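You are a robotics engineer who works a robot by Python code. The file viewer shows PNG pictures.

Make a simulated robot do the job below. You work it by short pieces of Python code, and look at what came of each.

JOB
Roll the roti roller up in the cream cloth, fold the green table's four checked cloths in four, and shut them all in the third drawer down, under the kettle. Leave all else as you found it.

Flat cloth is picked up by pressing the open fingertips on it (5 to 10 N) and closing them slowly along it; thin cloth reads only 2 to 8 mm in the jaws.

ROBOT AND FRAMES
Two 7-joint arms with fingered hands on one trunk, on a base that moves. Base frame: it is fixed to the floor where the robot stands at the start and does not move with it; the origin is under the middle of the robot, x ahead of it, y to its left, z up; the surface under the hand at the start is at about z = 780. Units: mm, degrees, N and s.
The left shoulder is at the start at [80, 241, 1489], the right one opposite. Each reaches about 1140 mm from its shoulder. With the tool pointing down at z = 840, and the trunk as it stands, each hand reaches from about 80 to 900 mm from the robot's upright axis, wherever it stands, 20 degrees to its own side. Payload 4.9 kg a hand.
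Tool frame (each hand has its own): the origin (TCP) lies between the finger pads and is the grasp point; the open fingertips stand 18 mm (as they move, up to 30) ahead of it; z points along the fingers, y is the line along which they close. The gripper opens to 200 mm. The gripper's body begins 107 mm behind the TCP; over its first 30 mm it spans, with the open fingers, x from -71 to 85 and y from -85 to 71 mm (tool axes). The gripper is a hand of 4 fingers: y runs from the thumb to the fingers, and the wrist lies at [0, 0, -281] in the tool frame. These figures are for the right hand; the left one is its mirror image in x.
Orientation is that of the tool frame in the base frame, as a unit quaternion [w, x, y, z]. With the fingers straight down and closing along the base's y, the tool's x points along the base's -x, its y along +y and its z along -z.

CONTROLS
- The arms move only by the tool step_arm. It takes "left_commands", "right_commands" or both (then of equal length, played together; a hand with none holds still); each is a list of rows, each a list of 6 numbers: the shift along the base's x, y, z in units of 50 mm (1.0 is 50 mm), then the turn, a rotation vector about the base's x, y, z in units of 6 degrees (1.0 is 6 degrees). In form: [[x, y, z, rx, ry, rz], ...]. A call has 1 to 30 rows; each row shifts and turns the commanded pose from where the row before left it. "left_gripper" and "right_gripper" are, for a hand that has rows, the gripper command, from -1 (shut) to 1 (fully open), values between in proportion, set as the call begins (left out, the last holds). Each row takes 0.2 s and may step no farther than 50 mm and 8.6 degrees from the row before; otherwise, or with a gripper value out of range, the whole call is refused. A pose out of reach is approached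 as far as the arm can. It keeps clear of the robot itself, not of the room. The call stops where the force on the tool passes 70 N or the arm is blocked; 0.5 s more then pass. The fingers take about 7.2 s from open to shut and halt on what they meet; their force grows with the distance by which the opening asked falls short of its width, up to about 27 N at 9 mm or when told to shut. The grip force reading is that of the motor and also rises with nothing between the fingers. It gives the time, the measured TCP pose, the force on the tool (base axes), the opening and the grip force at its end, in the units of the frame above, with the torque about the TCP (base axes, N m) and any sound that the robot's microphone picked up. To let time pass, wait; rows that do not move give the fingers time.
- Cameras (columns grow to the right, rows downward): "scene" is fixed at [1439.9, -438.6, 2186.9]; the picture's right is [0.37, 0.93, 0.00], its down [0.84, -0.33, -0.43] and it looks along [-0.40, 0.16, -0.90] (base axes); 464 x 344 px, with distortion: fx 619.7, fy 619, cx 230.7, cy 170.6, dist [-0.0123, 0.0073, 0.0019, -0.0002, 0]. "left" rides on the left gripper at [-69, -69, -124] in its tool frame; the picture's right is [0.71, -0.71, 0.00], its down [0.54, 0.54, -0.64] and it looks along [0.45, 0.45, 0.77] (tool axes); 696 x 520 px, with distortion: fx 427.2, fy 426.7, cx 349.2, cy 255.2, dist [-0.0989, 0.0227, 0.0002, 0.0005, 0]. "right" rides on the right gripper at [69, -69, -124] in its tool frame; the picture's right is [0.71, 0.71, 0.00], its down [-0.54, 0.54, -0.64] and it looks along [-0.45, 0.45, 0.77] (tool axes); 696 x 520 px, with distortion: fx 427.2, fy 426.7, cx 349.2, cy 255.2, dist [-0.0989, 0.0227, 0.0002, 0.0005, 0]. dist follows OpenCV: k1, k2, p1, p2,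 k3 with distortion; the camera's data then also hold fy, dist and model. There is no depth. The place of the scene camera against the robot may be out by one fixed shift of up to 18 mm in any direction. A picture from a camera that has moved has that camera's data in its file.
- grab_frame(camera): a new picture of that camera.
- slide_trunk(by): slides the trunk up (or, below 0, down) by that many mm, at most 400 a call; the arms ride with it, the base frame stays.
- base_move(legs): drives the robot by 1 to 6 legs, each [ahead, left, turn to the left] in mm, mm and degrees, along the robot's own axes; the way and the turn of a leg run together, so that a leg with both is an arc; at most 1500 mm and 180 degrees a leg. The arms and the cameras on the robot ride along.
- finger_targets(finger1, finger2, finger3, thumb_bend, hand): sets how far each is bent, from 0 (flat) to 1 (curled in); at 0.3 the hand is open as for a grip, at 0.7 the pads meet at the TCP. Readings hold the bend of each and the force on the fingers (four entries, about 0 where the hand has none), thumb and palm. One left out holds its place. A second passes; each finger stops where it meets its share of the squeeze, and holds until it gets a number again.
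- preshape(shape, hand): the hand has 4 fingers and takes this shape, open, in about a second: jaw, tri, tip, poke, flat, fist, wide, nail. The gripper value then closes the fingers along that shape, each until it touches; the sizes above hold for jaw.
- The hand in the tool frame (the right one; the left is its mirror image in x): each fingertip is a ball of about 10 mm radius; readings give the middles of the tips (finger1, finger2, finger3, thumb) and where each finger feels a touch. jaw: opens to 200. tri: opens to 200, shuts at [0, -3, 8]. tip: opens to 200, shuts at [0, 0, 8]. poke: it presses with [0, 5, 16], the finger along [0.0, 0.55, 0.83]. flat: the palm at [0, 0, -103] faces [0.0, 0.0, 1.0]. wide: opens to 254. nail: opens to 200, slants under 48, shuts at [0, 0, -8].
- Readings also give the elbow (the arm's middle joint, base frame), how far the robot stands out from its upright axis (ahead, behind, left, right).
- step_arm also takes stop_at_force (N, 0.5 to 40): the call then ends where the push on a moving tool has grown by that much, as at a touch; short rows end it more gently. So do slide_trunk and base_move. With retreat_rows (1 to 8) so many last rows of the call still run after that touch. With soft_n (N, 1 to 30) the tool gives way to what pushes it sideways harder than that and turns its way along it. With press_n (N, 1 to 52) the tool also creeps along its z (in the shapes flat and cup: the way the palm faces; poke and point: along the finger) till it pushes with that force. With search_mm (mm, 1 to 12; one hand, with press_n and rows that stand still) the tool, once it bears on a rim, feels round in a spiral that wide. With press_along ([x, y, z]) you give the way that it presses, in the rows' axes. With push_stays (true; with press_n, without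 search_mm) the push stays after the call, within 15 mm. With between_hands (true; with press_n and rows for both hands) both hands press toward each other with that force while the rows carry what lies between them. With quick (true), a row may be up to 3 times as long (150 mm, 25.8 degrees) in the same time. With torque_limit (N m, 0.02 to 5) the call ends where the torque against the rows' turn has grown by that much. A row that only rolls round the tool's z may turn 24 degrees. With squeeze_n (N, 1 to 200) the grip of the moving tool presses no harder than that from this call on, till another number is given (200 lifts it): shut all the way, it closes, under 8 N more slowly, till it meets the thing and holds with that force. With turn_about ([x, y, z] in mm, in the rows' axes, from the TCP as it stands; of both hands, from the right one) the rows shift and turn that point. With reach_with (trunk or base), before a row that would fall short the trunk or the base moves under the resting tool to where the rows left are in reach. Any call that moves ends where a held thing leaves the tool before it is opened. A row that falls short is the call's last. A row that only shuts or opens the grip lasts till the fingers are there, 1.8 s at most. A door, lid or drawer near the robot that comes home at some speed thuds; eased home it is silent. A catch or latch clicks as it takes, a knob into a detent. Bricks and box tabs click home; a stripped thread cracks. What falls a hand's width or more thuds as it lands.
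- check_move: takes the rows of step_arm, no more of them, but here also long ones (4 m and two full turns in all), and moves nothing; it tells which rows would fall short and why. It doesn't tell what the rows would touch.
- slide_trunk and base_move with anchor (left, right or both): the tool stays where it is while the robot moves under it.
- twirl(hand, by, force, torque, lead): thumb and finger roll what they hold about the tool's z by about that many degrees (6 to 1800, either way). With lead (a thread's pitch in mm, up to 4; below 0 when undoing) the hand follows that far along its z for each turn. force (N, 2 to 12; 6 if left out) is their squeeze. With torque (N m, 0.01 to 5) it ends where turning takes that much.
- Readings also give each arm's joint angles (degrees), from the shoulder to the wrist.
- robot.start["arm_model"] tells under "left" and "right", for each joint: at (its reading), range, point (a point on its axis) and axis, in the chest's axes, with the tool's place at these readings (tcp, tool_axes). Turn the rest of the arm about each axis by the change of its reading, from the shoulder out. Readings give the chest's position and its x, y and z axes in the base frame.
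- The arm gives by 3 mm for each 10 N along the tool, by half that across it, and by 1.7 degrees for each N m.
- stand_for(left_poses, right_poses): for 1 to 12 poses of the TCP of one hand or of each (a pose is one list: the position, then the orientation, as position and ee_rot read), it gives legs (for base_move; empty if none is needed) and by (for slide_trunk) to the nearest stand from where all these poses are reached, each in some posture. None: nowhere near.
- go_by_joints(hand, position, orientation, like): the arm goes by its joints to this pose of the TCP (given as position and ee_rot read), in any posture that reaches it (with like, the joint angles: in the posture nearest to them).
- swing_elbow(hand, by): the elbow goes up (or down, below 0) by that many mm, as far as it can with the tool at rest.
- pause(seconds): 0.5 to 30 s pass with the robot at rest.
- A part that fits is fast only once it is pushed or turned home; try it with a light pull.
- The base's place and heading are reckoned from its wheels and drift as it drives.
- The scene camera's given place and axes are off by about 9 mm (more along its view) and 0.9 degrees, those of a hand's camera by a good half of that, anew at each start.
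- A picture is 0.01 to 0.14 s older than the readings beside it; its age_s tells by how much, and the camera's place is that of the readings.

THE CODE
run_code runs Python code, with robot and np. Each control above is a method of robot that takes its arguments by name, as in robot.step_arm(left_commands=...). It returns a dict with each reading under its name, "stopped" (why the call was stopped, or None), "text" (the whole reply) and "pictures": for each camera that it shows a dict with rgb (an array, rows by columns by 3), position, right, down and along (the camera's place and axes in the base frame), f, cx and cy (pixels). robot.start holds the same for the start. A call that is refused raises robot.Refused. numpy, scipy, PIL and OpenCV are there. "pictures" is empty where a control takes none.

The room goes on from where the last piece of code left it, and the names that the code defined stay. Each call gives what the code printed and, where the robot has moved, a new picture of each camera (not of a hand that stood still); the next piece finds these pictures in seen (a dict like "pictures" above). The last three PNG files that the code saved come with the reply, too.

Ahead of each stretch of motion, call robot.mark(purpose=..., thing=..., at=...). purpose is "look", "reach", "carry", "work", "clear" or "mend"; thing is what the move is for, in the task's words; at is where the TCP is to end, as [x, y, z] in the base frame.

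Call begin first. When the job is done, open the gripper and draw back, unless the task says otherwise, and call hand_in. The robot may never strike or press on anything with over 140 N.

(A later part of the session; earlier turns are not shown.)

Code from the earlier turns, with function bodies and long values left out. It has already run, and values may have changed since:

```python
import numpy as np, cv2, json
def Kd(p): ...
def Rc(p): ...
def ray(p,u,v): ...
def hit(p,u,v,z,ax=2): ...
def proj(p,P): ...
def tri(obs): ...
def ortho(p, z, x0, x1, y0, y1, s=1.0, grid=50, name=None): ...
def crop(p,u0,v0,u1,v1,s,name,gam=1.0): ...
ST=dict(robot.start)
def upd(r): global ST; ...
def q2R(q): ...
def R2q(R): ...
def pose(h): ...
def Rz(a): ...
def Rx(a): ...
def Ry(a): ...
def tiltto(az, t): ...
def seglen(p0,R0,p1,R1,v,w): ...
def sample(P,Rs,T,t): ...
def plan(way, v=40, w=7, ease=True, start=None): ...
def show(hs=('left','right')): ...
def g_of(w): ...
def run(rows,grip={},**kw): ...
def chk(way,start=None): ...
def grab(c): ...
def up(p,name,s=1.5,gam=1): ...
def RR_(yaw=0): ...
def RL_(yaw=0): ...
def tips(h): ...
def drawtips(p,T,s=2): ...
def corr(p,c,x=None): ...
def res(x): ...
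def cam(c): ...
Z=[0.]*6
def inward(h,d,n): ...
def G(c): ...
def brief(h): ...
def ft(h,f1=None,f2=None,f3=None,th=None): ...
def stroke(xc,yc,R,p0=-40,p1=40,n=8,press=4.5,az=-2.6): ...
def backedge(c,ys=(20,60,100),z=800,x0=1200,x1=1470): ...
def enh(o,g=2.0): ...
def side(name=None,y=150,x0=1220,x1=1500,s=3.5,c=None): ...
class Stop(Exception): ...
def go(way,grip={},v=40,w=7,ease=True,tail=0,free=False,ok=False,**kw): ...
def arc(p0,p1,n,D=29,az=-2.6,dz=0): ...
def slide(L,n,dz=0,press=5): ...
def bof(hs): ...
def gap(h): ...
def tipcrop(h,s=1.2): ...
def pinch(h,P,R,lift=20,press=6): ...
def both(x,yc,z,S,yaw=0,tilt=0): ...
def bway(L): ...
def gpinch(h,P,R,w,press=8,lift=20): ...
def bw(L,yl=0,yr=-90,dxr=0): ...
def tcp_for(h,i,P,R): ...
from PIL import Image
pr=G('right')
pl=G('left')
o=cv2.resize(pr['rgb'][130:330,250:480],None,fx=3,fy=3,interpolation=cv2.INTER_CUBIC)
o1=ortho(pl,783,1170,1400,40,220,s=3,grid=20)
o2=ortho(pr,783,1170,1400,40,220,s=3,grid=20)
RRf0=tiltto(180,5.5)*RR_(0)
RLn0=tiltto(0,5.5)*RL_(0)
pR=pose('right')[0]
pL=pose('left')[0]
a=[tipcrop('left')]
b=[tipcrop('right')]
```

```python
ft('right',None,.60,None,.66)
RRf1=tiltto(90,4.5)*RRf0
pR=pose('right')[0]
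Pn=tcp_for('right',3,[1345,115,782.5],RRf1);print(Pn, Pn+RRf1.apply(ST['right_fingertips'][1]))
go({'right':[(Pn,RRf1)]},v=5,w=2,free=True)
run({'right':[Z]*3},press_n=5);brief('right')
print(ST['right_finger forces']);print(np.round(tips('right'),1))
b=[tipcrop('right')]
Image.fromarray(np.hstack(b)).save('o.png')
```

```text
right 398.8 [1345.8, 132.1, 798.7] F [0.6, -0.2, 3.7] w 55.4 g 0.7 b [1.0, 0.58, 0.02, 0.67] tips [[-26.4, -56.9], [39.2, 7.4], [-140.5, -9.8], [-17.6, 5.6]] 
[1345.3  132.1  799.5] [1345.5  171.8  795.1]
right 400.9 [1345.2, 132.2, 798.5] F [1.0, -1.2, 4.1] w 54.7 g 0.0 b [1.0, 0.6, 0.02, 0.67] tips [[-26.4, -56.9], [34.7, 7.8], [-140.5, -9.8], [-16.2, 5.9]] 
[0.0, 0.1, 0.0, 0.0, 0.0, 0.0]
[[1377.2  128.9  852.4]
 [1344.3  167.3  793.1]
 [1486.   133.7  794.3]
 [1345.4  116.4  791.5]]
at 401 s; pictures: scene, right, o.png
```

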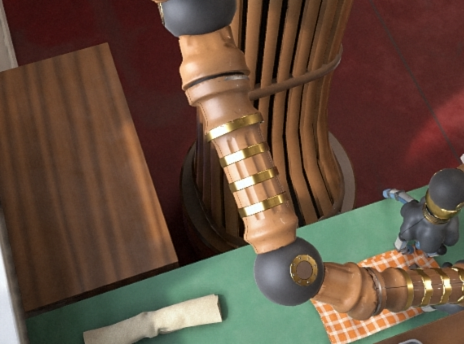

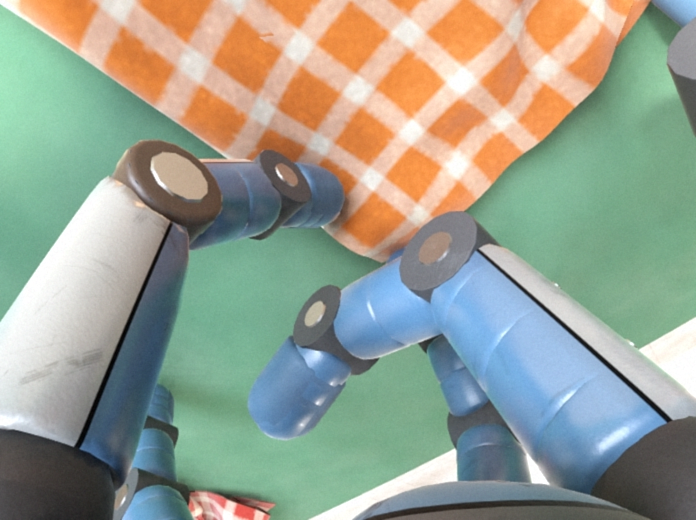

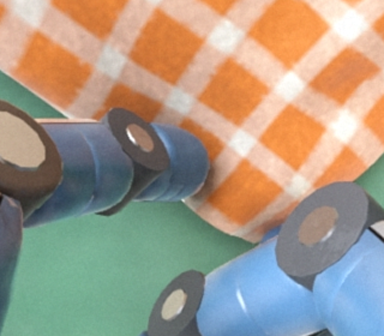

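```python
b=[]
ft('right',None,.70,None,None);b.append(tipcrop('right'))
ft('right',None,.77,None,.77);b.append(tipcrop('right'))
ft('left',None,.77,None,.77);b.append(tipcrop('left'))
print(gap('left'),gap('right'));print(np.round(tips('right'),1),np.round(tips('left'),1))
Image.fromarray(np.hstack(b)).save('o.png')
```

```text
right 402.2 [1345.3, 136.1, 801.7] F [2.4, 4.5, 11.6] w 55.4 g 0.4 b [1.0, 0.62, 0.02, 0.67] tips [[-26.4, -56.9], [26.6, 12.0], [-140.5, -9.8], [-16.7, 5.6]] 
right 403.0 [1345.0, 135.9, 800.7] F [0.2, 7.3, 8.8] w 46.8 g 1.4 b [1.0, 0.64, 0.02, 0.77] tips [[-26.4, -56.9], [22.1, 11.3], [-140.5, -9.8], [4.2, -1.0]] 
left 404.0 [1213.6, 130.6, 800.2] F [0.4, 0.2, 2.0] w 125.6 g 0.0 b [0.03, 0.69, 1.0, 0.71] tips [[-140.3, -9.3], [12.4, 7.0], [-25.8, -56.1], [-6.2, 4.9]] 
18.744865963777922 21.73338445801758
[[1377.   131.8  854.5]
 [1342.5  158.9  791.5]
 [1485.8  137.5  796.5]
 [1344.6  140.1  802.1]] [[1073.1  130.4  795.7]
 [1214.6  118.2  793.3]
 [1182.4  130.6  853.5]
 [1213.4  136.8  795.2]]
at 404 s; pictures: scene, right, o.png
```

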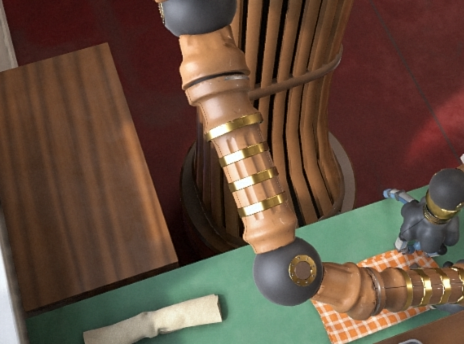

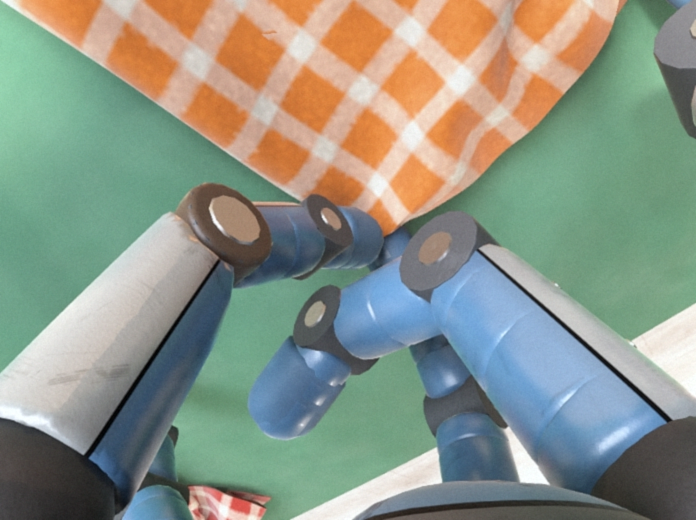

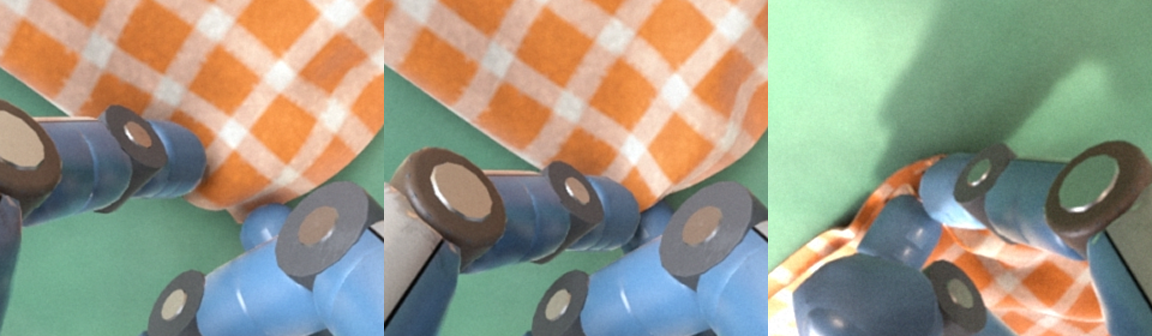

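```python
robot.mark(purpose="work",thing="orange checked cloth (second fold)",at=[1213,-115,806])
pL=pose('left')[0];pR=pose('right')[0]
go({'left':[(pL+[0,-8,25],None)],'right':[(pR+[0,-8,25],None)]},v=10,free=True)
brief('left');brief('right');print(gap('left'),gap('right'))
```

```text
left 405.1 [1213.9, 121.8, 824.7] F [1.1, -1.4, -0.5] w 125.6 g 0.1 b [0.03, 0.69, 1.0, 0.71] tips [[-140.3, -9.3], [12.4, 7.0], [-25.8, -56.1], [-6.2, 4.9]] 
right 405.1 [1345.1, 124.8, 821.4] F [0.8, 0.1, -1.1] w 47.2 g 0.0 b [1.0, 0.65, 0.02, 0.77] tips [[-26.4, -56.9], [18.6, 9.5], [-140.5, -9.8], [4.2, -1.0]] 
18.744865963777922 17.8317133220563
at 405 s; pictures: scene, right, left
```

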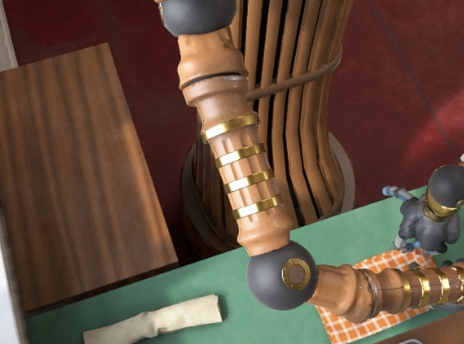

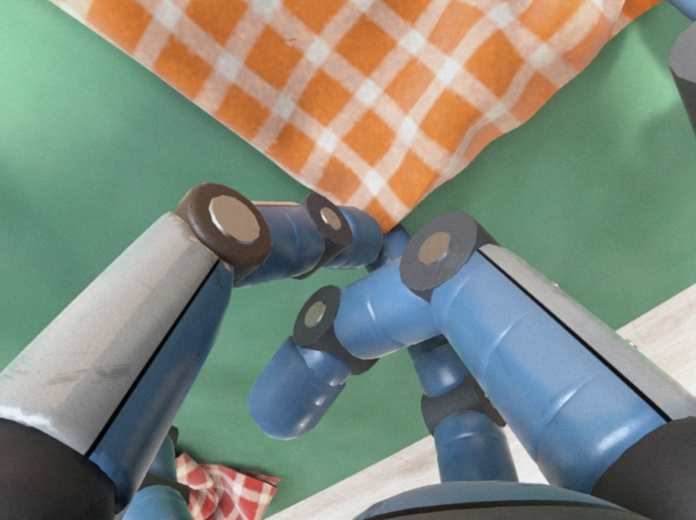

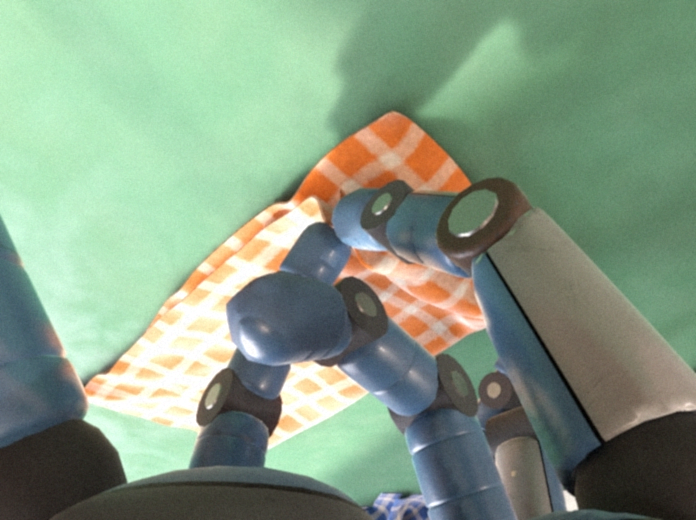

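```python
pr=G('right');pl=G('left')
o1=ortho(pl,782,1170,1400,20,220,s=3,grid=20); o2=ortho(pr,782,1170,1400,20,220,s=3,grid=20)
Image.fromarray(np.hstack([o1,o2])).save('o.png');print(np.round(tips('left'),1),np.round(tips('right'),1))
Image.fromarray(cv2.resize(pl['rgb'][90:350,230:530],None,fx=3,fy=3,interpolation=cv2.INTER_CUBIC)).save('c.png')
```

```text
[[1073.4  121.6  820.2]
 [1214.9  109.4  817.8]
 [1182.7  121.8  878. ]
 [1213.7  128.   819.7]] [[1377.1  121.3  875.3]
 [1343.   144.   813.4]
 [1485.9  126.1  817.2]
 [1344.7  128.9  822.7]]
at 405 s; pictures: o.png, c.png
```

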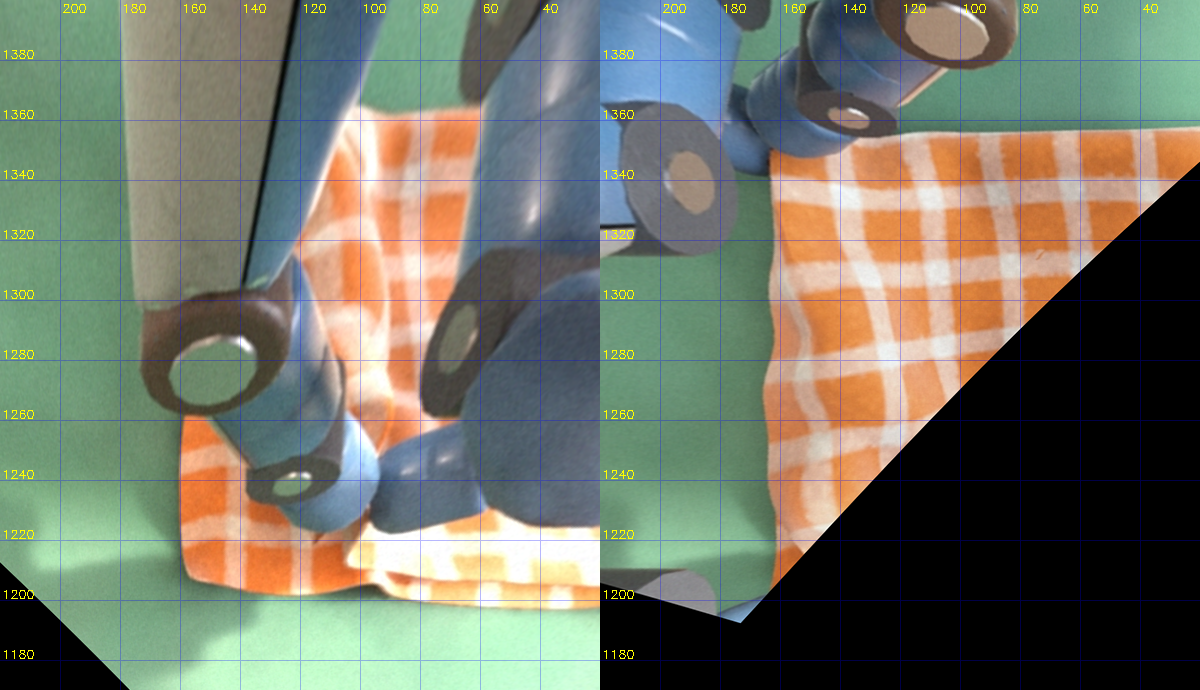

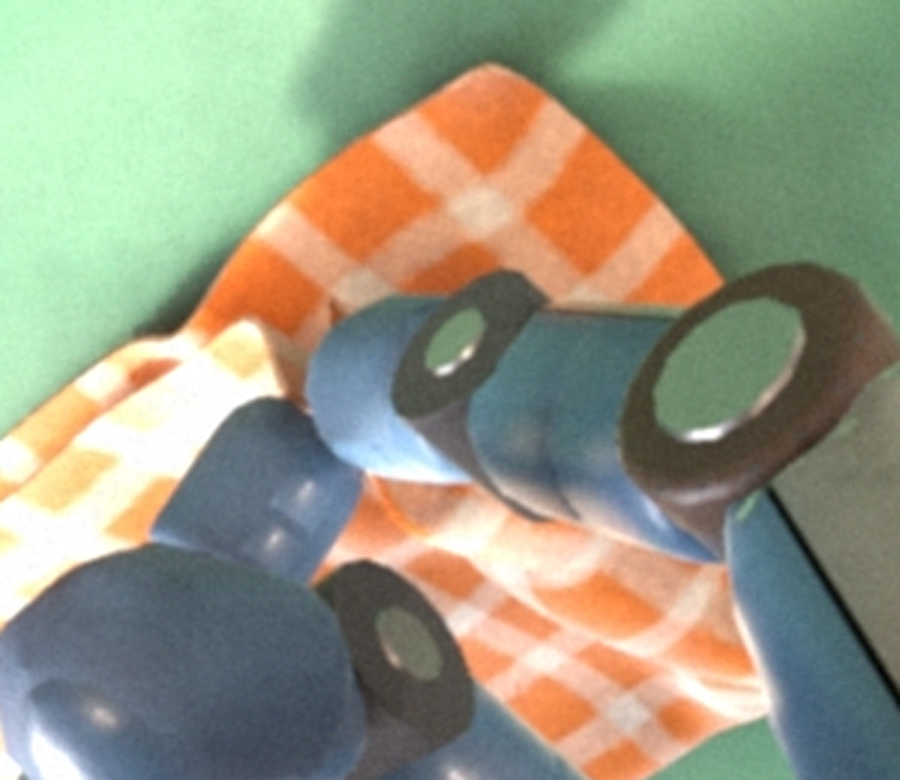

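```python
ps=G('scene')
print(hit(pl,85,389,782),hit(pl,272,447,790))
o=ortho(ps,783,1150,1420,-200,200,s=2.5,grid=20)
o2=ortho(pl,783,1150,1420,-200,200,s=2.5,grid=20)
Image.fromarray(np.vstack([o,o2])).save('o.png')
print(pose('left'),pose('right'))
```

```text
[1201.3 -131.1  782. ] [1358.1 -113.2  790. ]
(array([1213.9,  121.8,  824.7]), Rotation.from_matrix(array([[ 1. ,  0. ,  0.1],
                            [ 0. , -1. , -0. ],
                            [ 0.1,  0. , -1. ]]))) (array([1345.1,  124.8,  821.4]), Rotation.from_matrix(array([[-1. , -0. , -0.1],
                            [-0. ,  1. ,  0.1],
                            [ 0.1,  0.1, -1. ]])))
at 405 s; pictures: o.png
```

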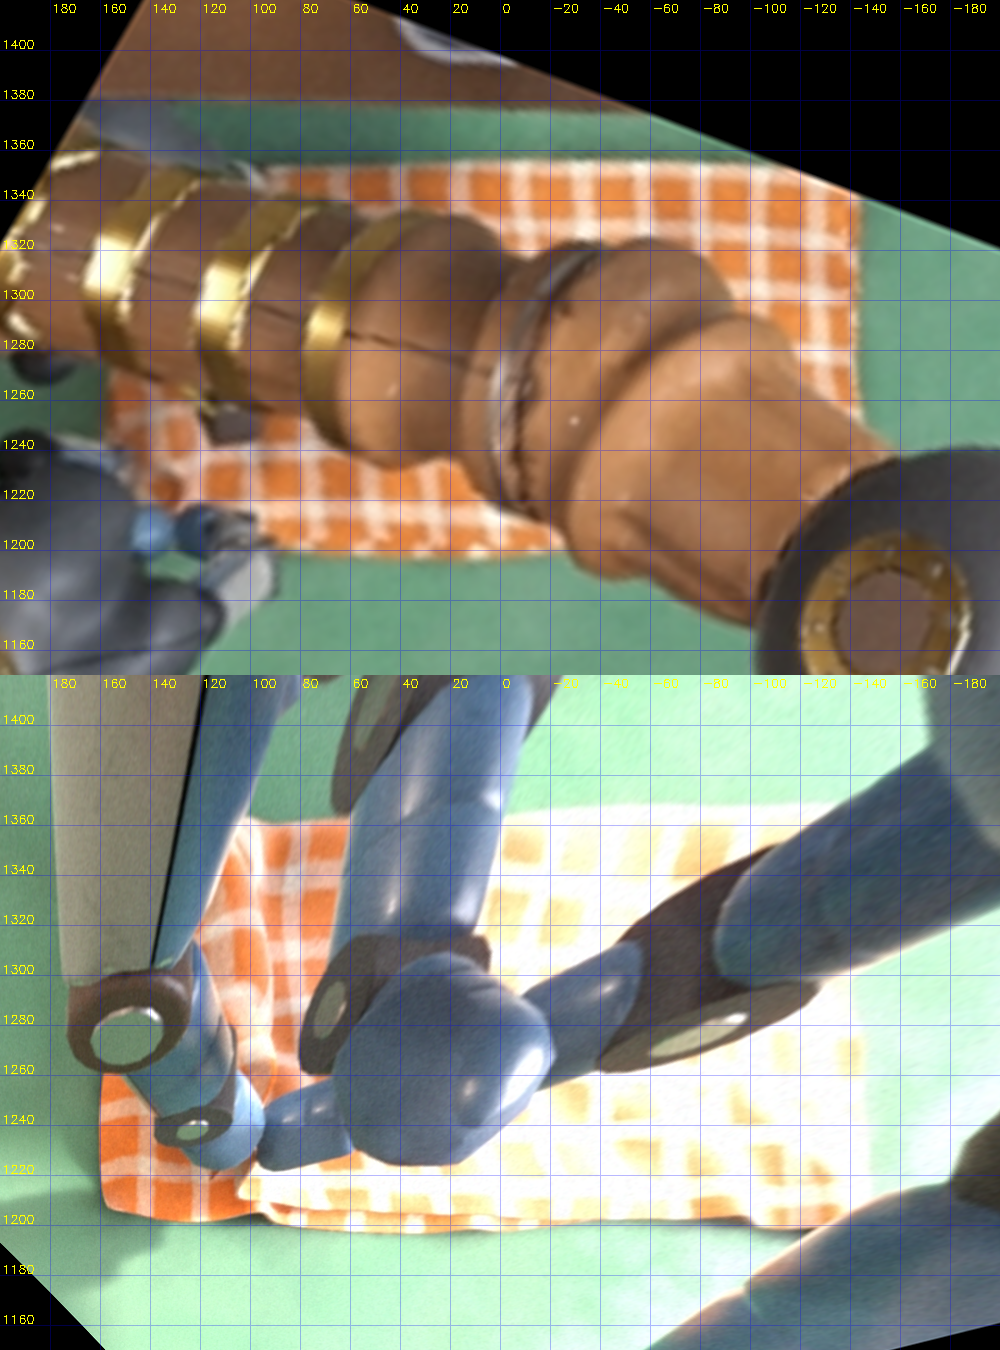

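```python
WL=[((1214,90,868),None),((1214,30,890),None),((1214,-35,880),None),((1214,-85,848),None),((1213,-108,818),None)]
WR=[((1345,95,880),None),((1345,20,912),None),((1345,-55,898),None),((1345,-113,858),None),((1345,-143,822),None)]
chk({'left':WL,'right':WR})
robot.mark(purpose="work",thing="orange checked cloth (second fold)",at=[1213,-108,818])
go({'left':WL,'right':WR},v=28,free=True)
brief('left');brief('right');print(gap('left'),gap('right'))
```

```text
every row is in reach
left fingertips at the last pose, as now bent (base frame): [[1072.0, -108.0, 814.0], [1213.0, -121.0, 811.0], [1181.0, -108.0, 872.0], [1213.0, -102.0, 813.0]]
right fingertips at the last pose, as now bent (base frame): [[1376.0, -147.0, 876.0], [1343.0, -124.0, 813.0], [1485.0, -142.0, 818.0], [1345.0, -139.0, 823.0]]
left 409.1 [1212.0, -107.7, 818.0] F [0.6, -0.6, 0.3] w 125.6 g 0.0 b [0.03, 0.69, 1.0, 0.72] tips [[-140.3, -9.3], [14.7, 7.5], [-25.8, -56.1], [-5.2, 5.4]] 
right 409.1 [1345.4, -143.5, 821.6] F [0.3, -0.4, 0.4] w 47.2 g 0.1 b [1.0, 0.65, 0.02, 0.77] tips [[-26.4, -56.9], [19.8, 10.1], [-140.5, -9.8], [4.2, -1.0]] 
20.01149669564973 19.152545522723607
at 409 s; pictures: scene, right, left
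```

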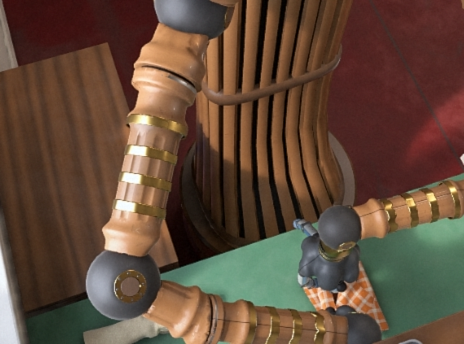

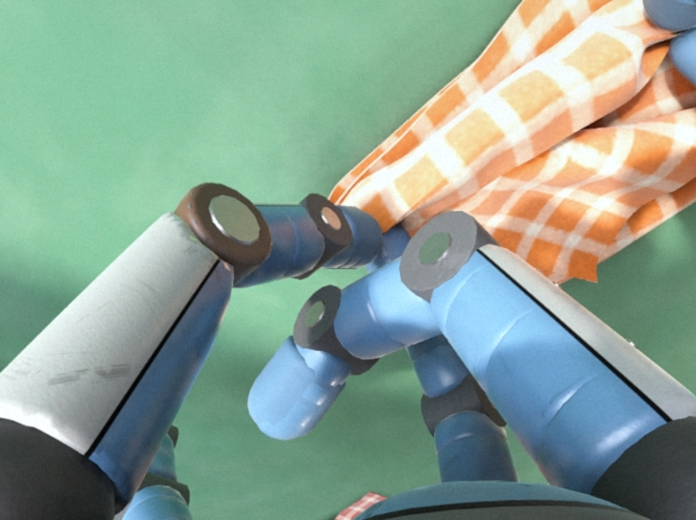

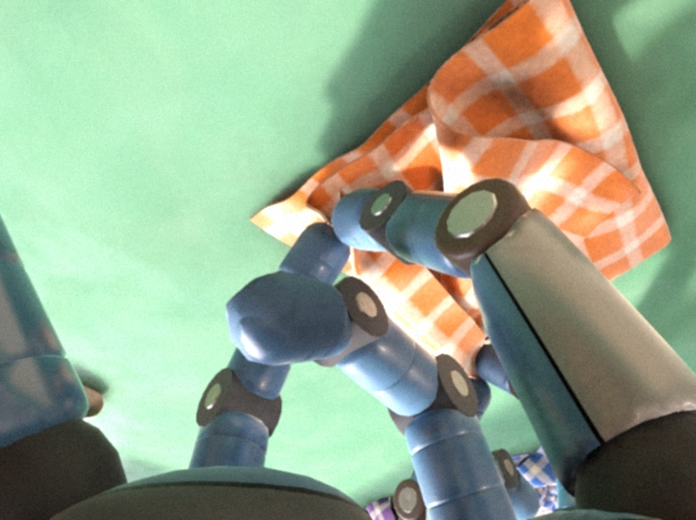

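```python
pr=G('right');pl=G('left');ps=G('scene')
o=[ortho(p,790,1160,1400,-190,70,s=2.2,grid=20) for p in (pl,pr,ps)]
Image.fromarray(np.hstack(o)).save('o.png')
Image.fromarray(cv2.resize(pl['rgb'][0:330,230:696],None,fx=2.4,fy=2.4,interpolation=cv2.INTER_CUBIC)).save('c.png')
Image.fromarray(cv2.resize(pr['rgb'][0:330,300:696],None,fx=2.4,fy=2.4,interpolation=cv2.INTER_CUBIC)).save('d.png')
```

```text
at 409 s; pictures: o.png, c.png, d.png
```

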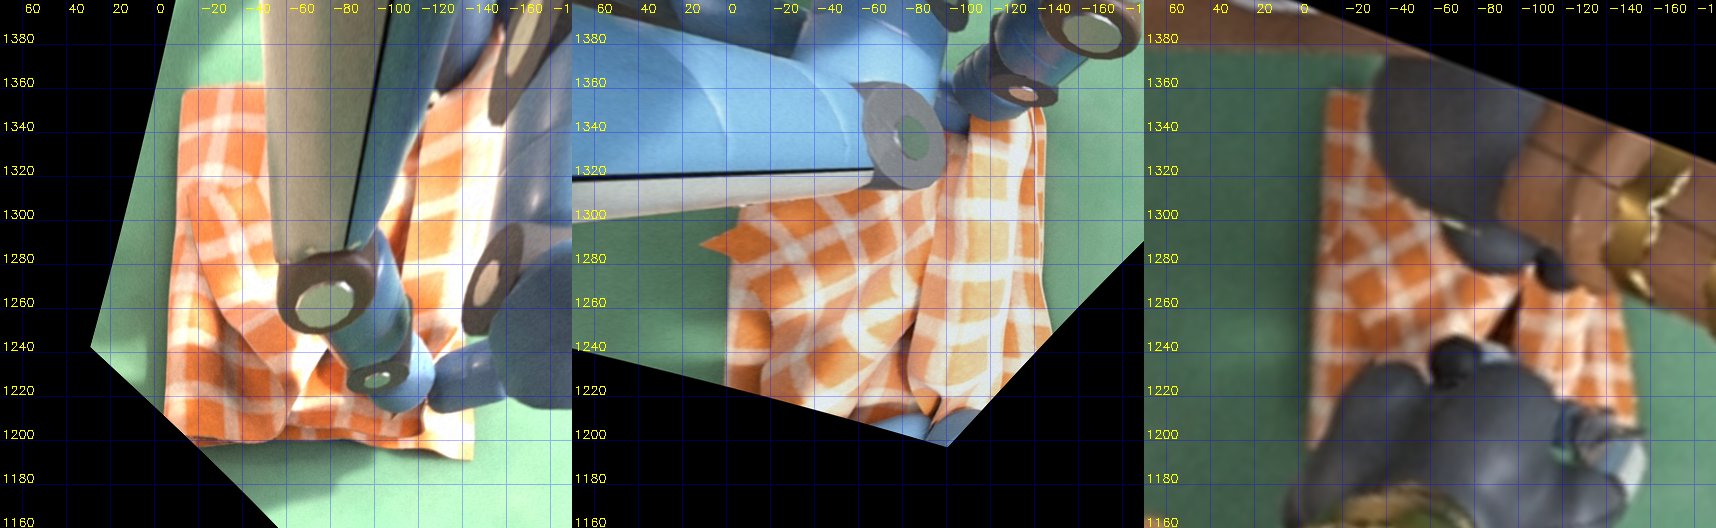

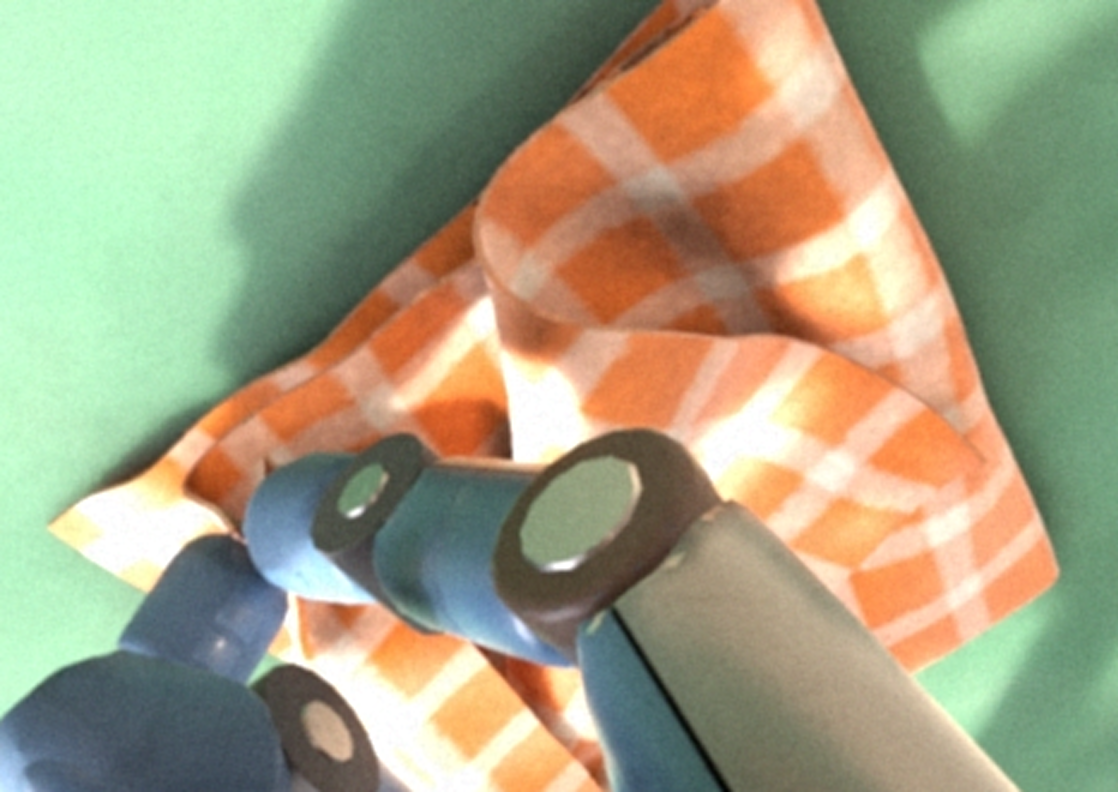

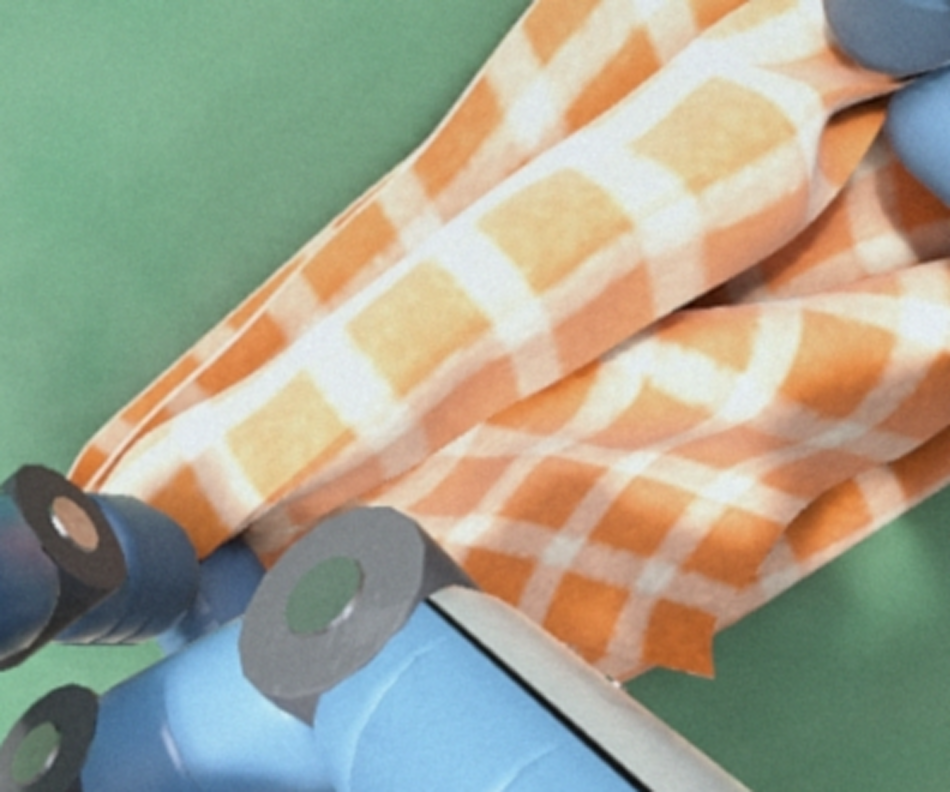

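```python
print(tri([(pl,640.4,195),(pr,597,282)]))
print('closed corner',hit(pl,230+1057/2.4,575/2.4,790),'near right',hit(pl,230+50/2.4,527/2.4,783))
go({'left':[((1212,-110,808),None)],'right':[((1346,-150,812),None)]},v=10,free=True)
ft('left',None,.5,None,.68)
print(np.round(tips('left'),1))
fr=[tipcrop('left')]
P=tcp_for('left',3,[1212,-150,785],RLn0);print(P)
go({'left':[(P+[0,30,0],None),(P,None),(P+[0,-6,12],None)]},v=14,free=True);brief('left')
fr.append(tipcrop('left'))
ft('right',None,.6,None,.62);fr.append(tipcrop('right'))
Image.fromarray(np.hstack(fr)).save('o.png')
```

```text
(array([1288.9,  -18.6,  810.3]), array([0.6, 0.6]))
closed corner [1357.4  -13.1  790. ] near right [1194.5 -149.1  783. ]
left 411.4 [1211.7, -110.1, 808.1] F [-0.4, -1.5, 1.2] w 126.4 g 0.1 b [0.03, 0.61, 1.0, 0.69] tips [[-140.3, -9.3], [32.5, 6.3], [-25.8, -56.1], [-12.1, 5.9]] 
[[1071.2 -110.3  803.6]
 [1212.3 -142.6  801.8]
 [1180.5 -110.3  861.4]
 [1212.4  -98.   802.2]]
[1211.3 -162.1  800.9]
left 413.0 [1211.6, -168.6, 812.8] F [-0.2, -1.5, -0.2] w 126.4 g 0.1 b [0.03, 0.5, 1.0, 0.69] tips [[-140.3, -9.3], [58.9, 8.4], [-25.8, -56.1], [-12.1, 5.9]] 
right 414.5 [1345.8, -149.7, 812.3] F [1.6, 1.4, -0.4] w 58.3 g 0.1 b [1.0, 0.6, 0.02, 0.63] tips [[-26.4, -56.9], [35.4, 8.0], [-140.5, -9.8], [-26.0, 5.8]]
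at 414 s; pictures: scene, right, left, o.png
```

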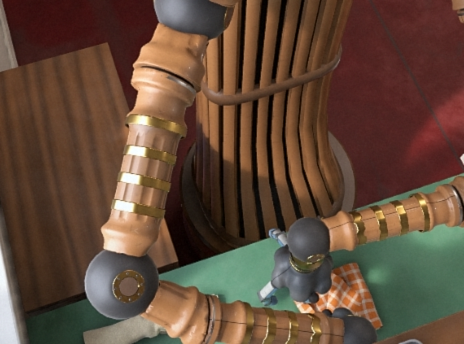

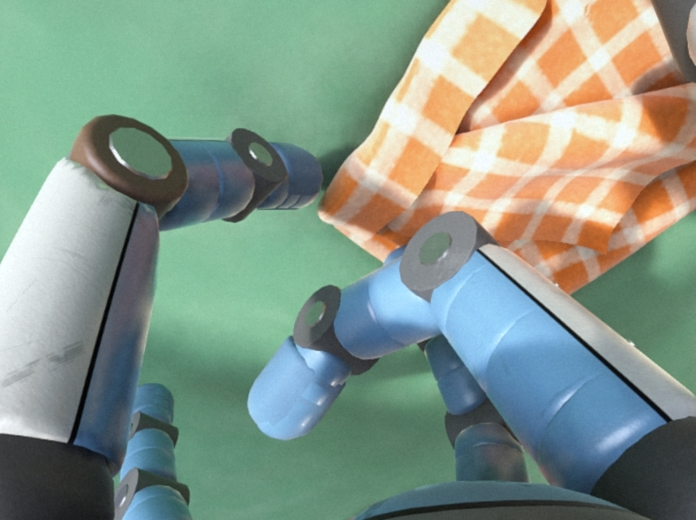

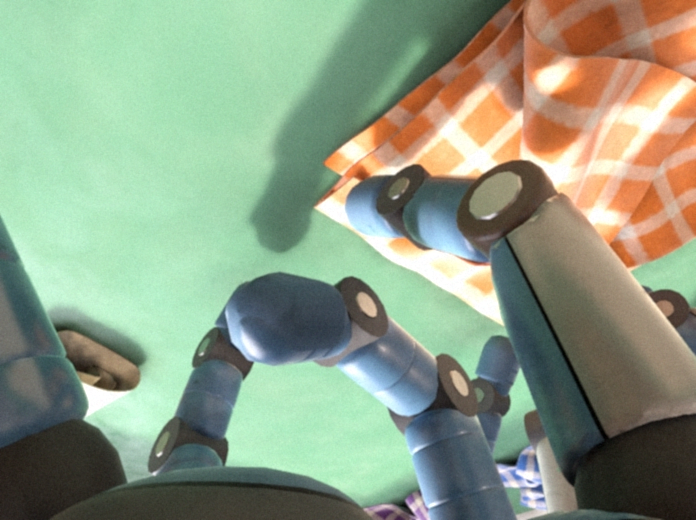

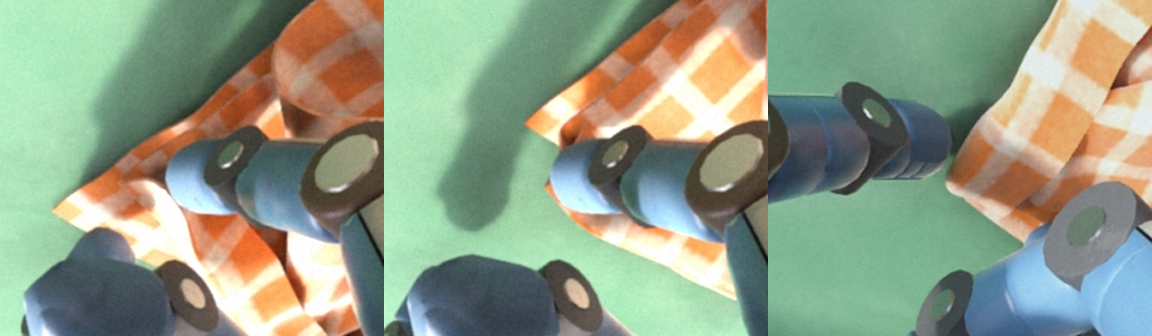

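```python
pr=G('right');pl=G('left');ps=G('scene')
o=[ortho(p,788,1160,1400,-200,60,s=2.2,grid=20) for p in (pl,pr,ps)]
Image.fromarray(np.hstack(o)).save('o.png')
Image.fromarray(cv2.resize(pl['rgb'][0:340,280:696],None,fx=2.4,fy=2.4,interpolation=cv2.INTER_CUBIC)).save('c.png')
Image.fromarray(cv2.resize(pr['rgb'][0:330,300:696],None,fx=2.4,fy=2.4,interpolation=cv2.INTER_CUBIC)).save('d.png')
```

```text
at 414 s; pictures: o.png, c.png, d.png
```

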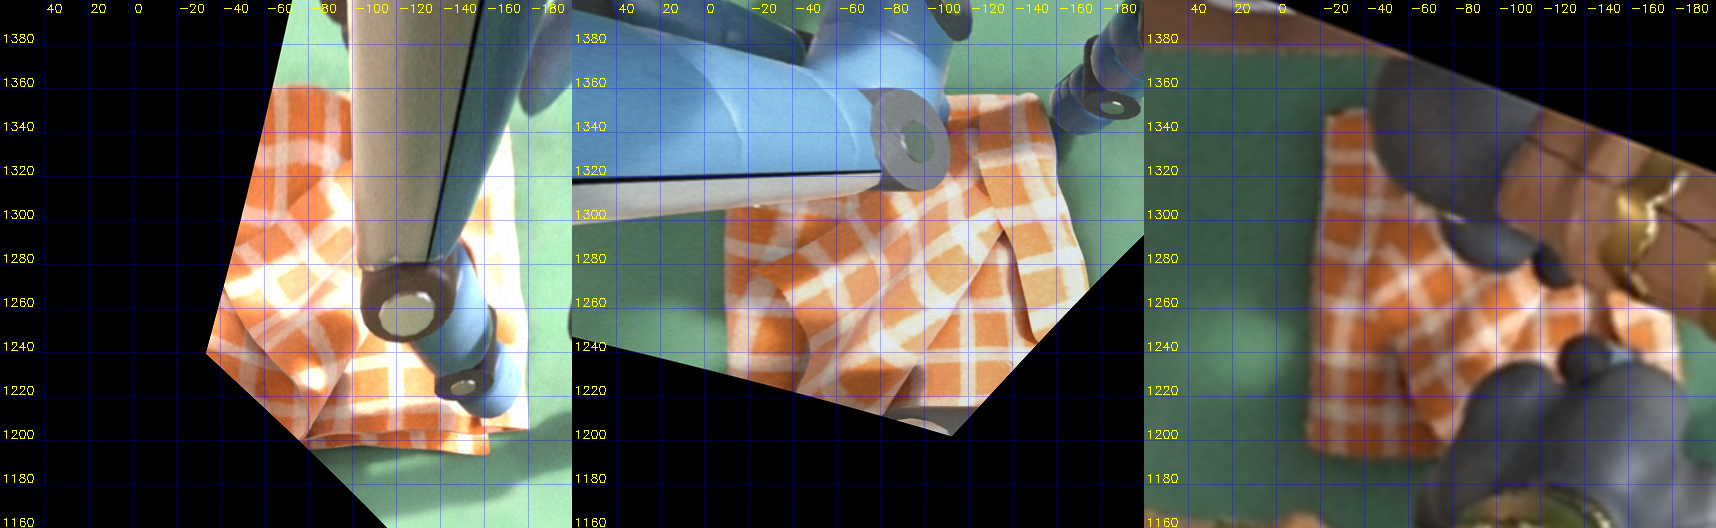

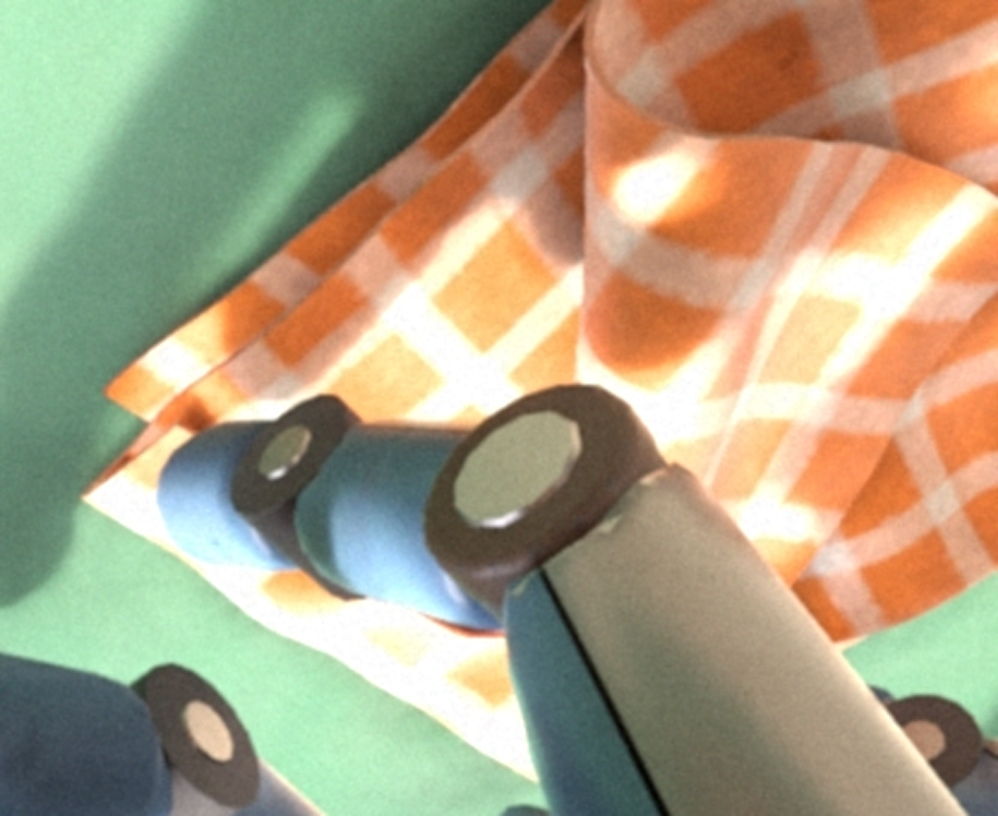

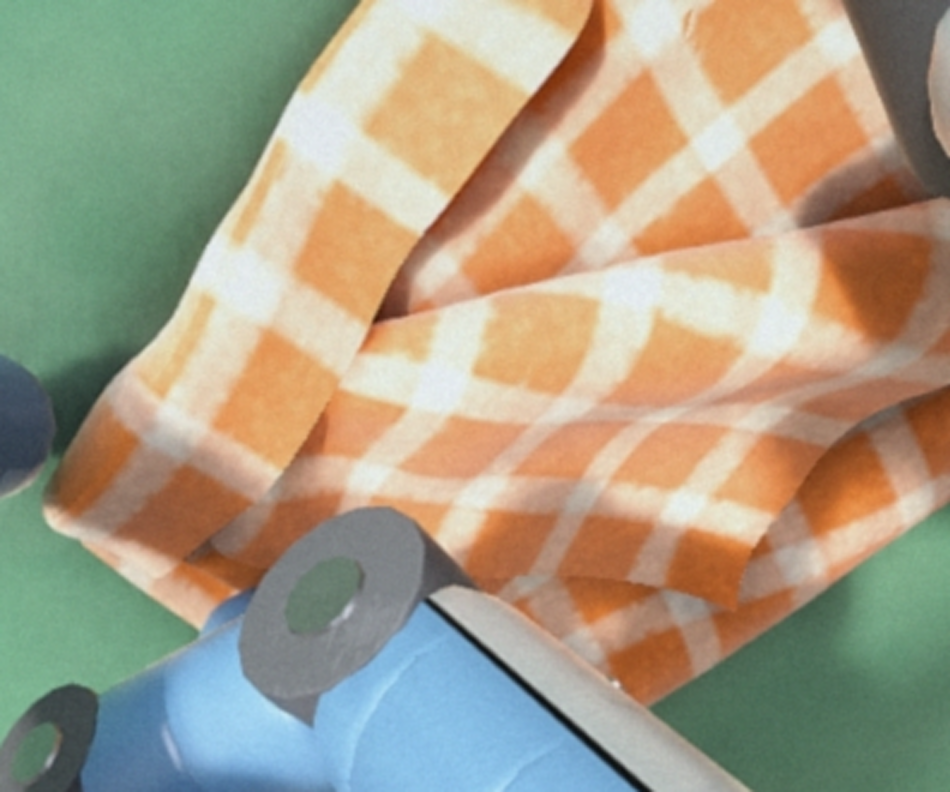

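```python
pr0,pl0=pr,pl
robot.mark(purpose="mend",thing="orange checked cloth (flap too long)",at=[1216,-160,822])
ft('left',None,.585,None,.585)
go({'left':[((1205,-160,826),RLn0)],'right':[((1338,-140,832),RRf0)]},v=12,w=3,free=True)
pr=G('right');pl=G('left')
Image.fromarray(np.hstack([cv2.resize(p['rgb'][0:330,300:696],None,fx=2.2,fy=2.2,interpolation=cv2.INTER_CUBIC) for p in (pr0,pr)])).save('d.png')
Image.fromarray(np.hstack([cv2.resize(p['rgb'][0:360,260:696],None,fx=2,fy=2,interpolation=cv2.INTER_CUBIC) for p in (pl0,pl)])).save('c.png')
```

```text
left 415.6 [1211.7, -168.6, 812.6] F [-0.2, -1.5, -0.3] w 131.4 g 0.1 b [0.03, 0.58, 1.0, 0.58] tips [[-140.3, -9.3], [39.4, 8.1], [-25.8, -56.1], [-40.1, 7.7]]
at 417 s; pictures: scene, right, left, d.png, c.png
```

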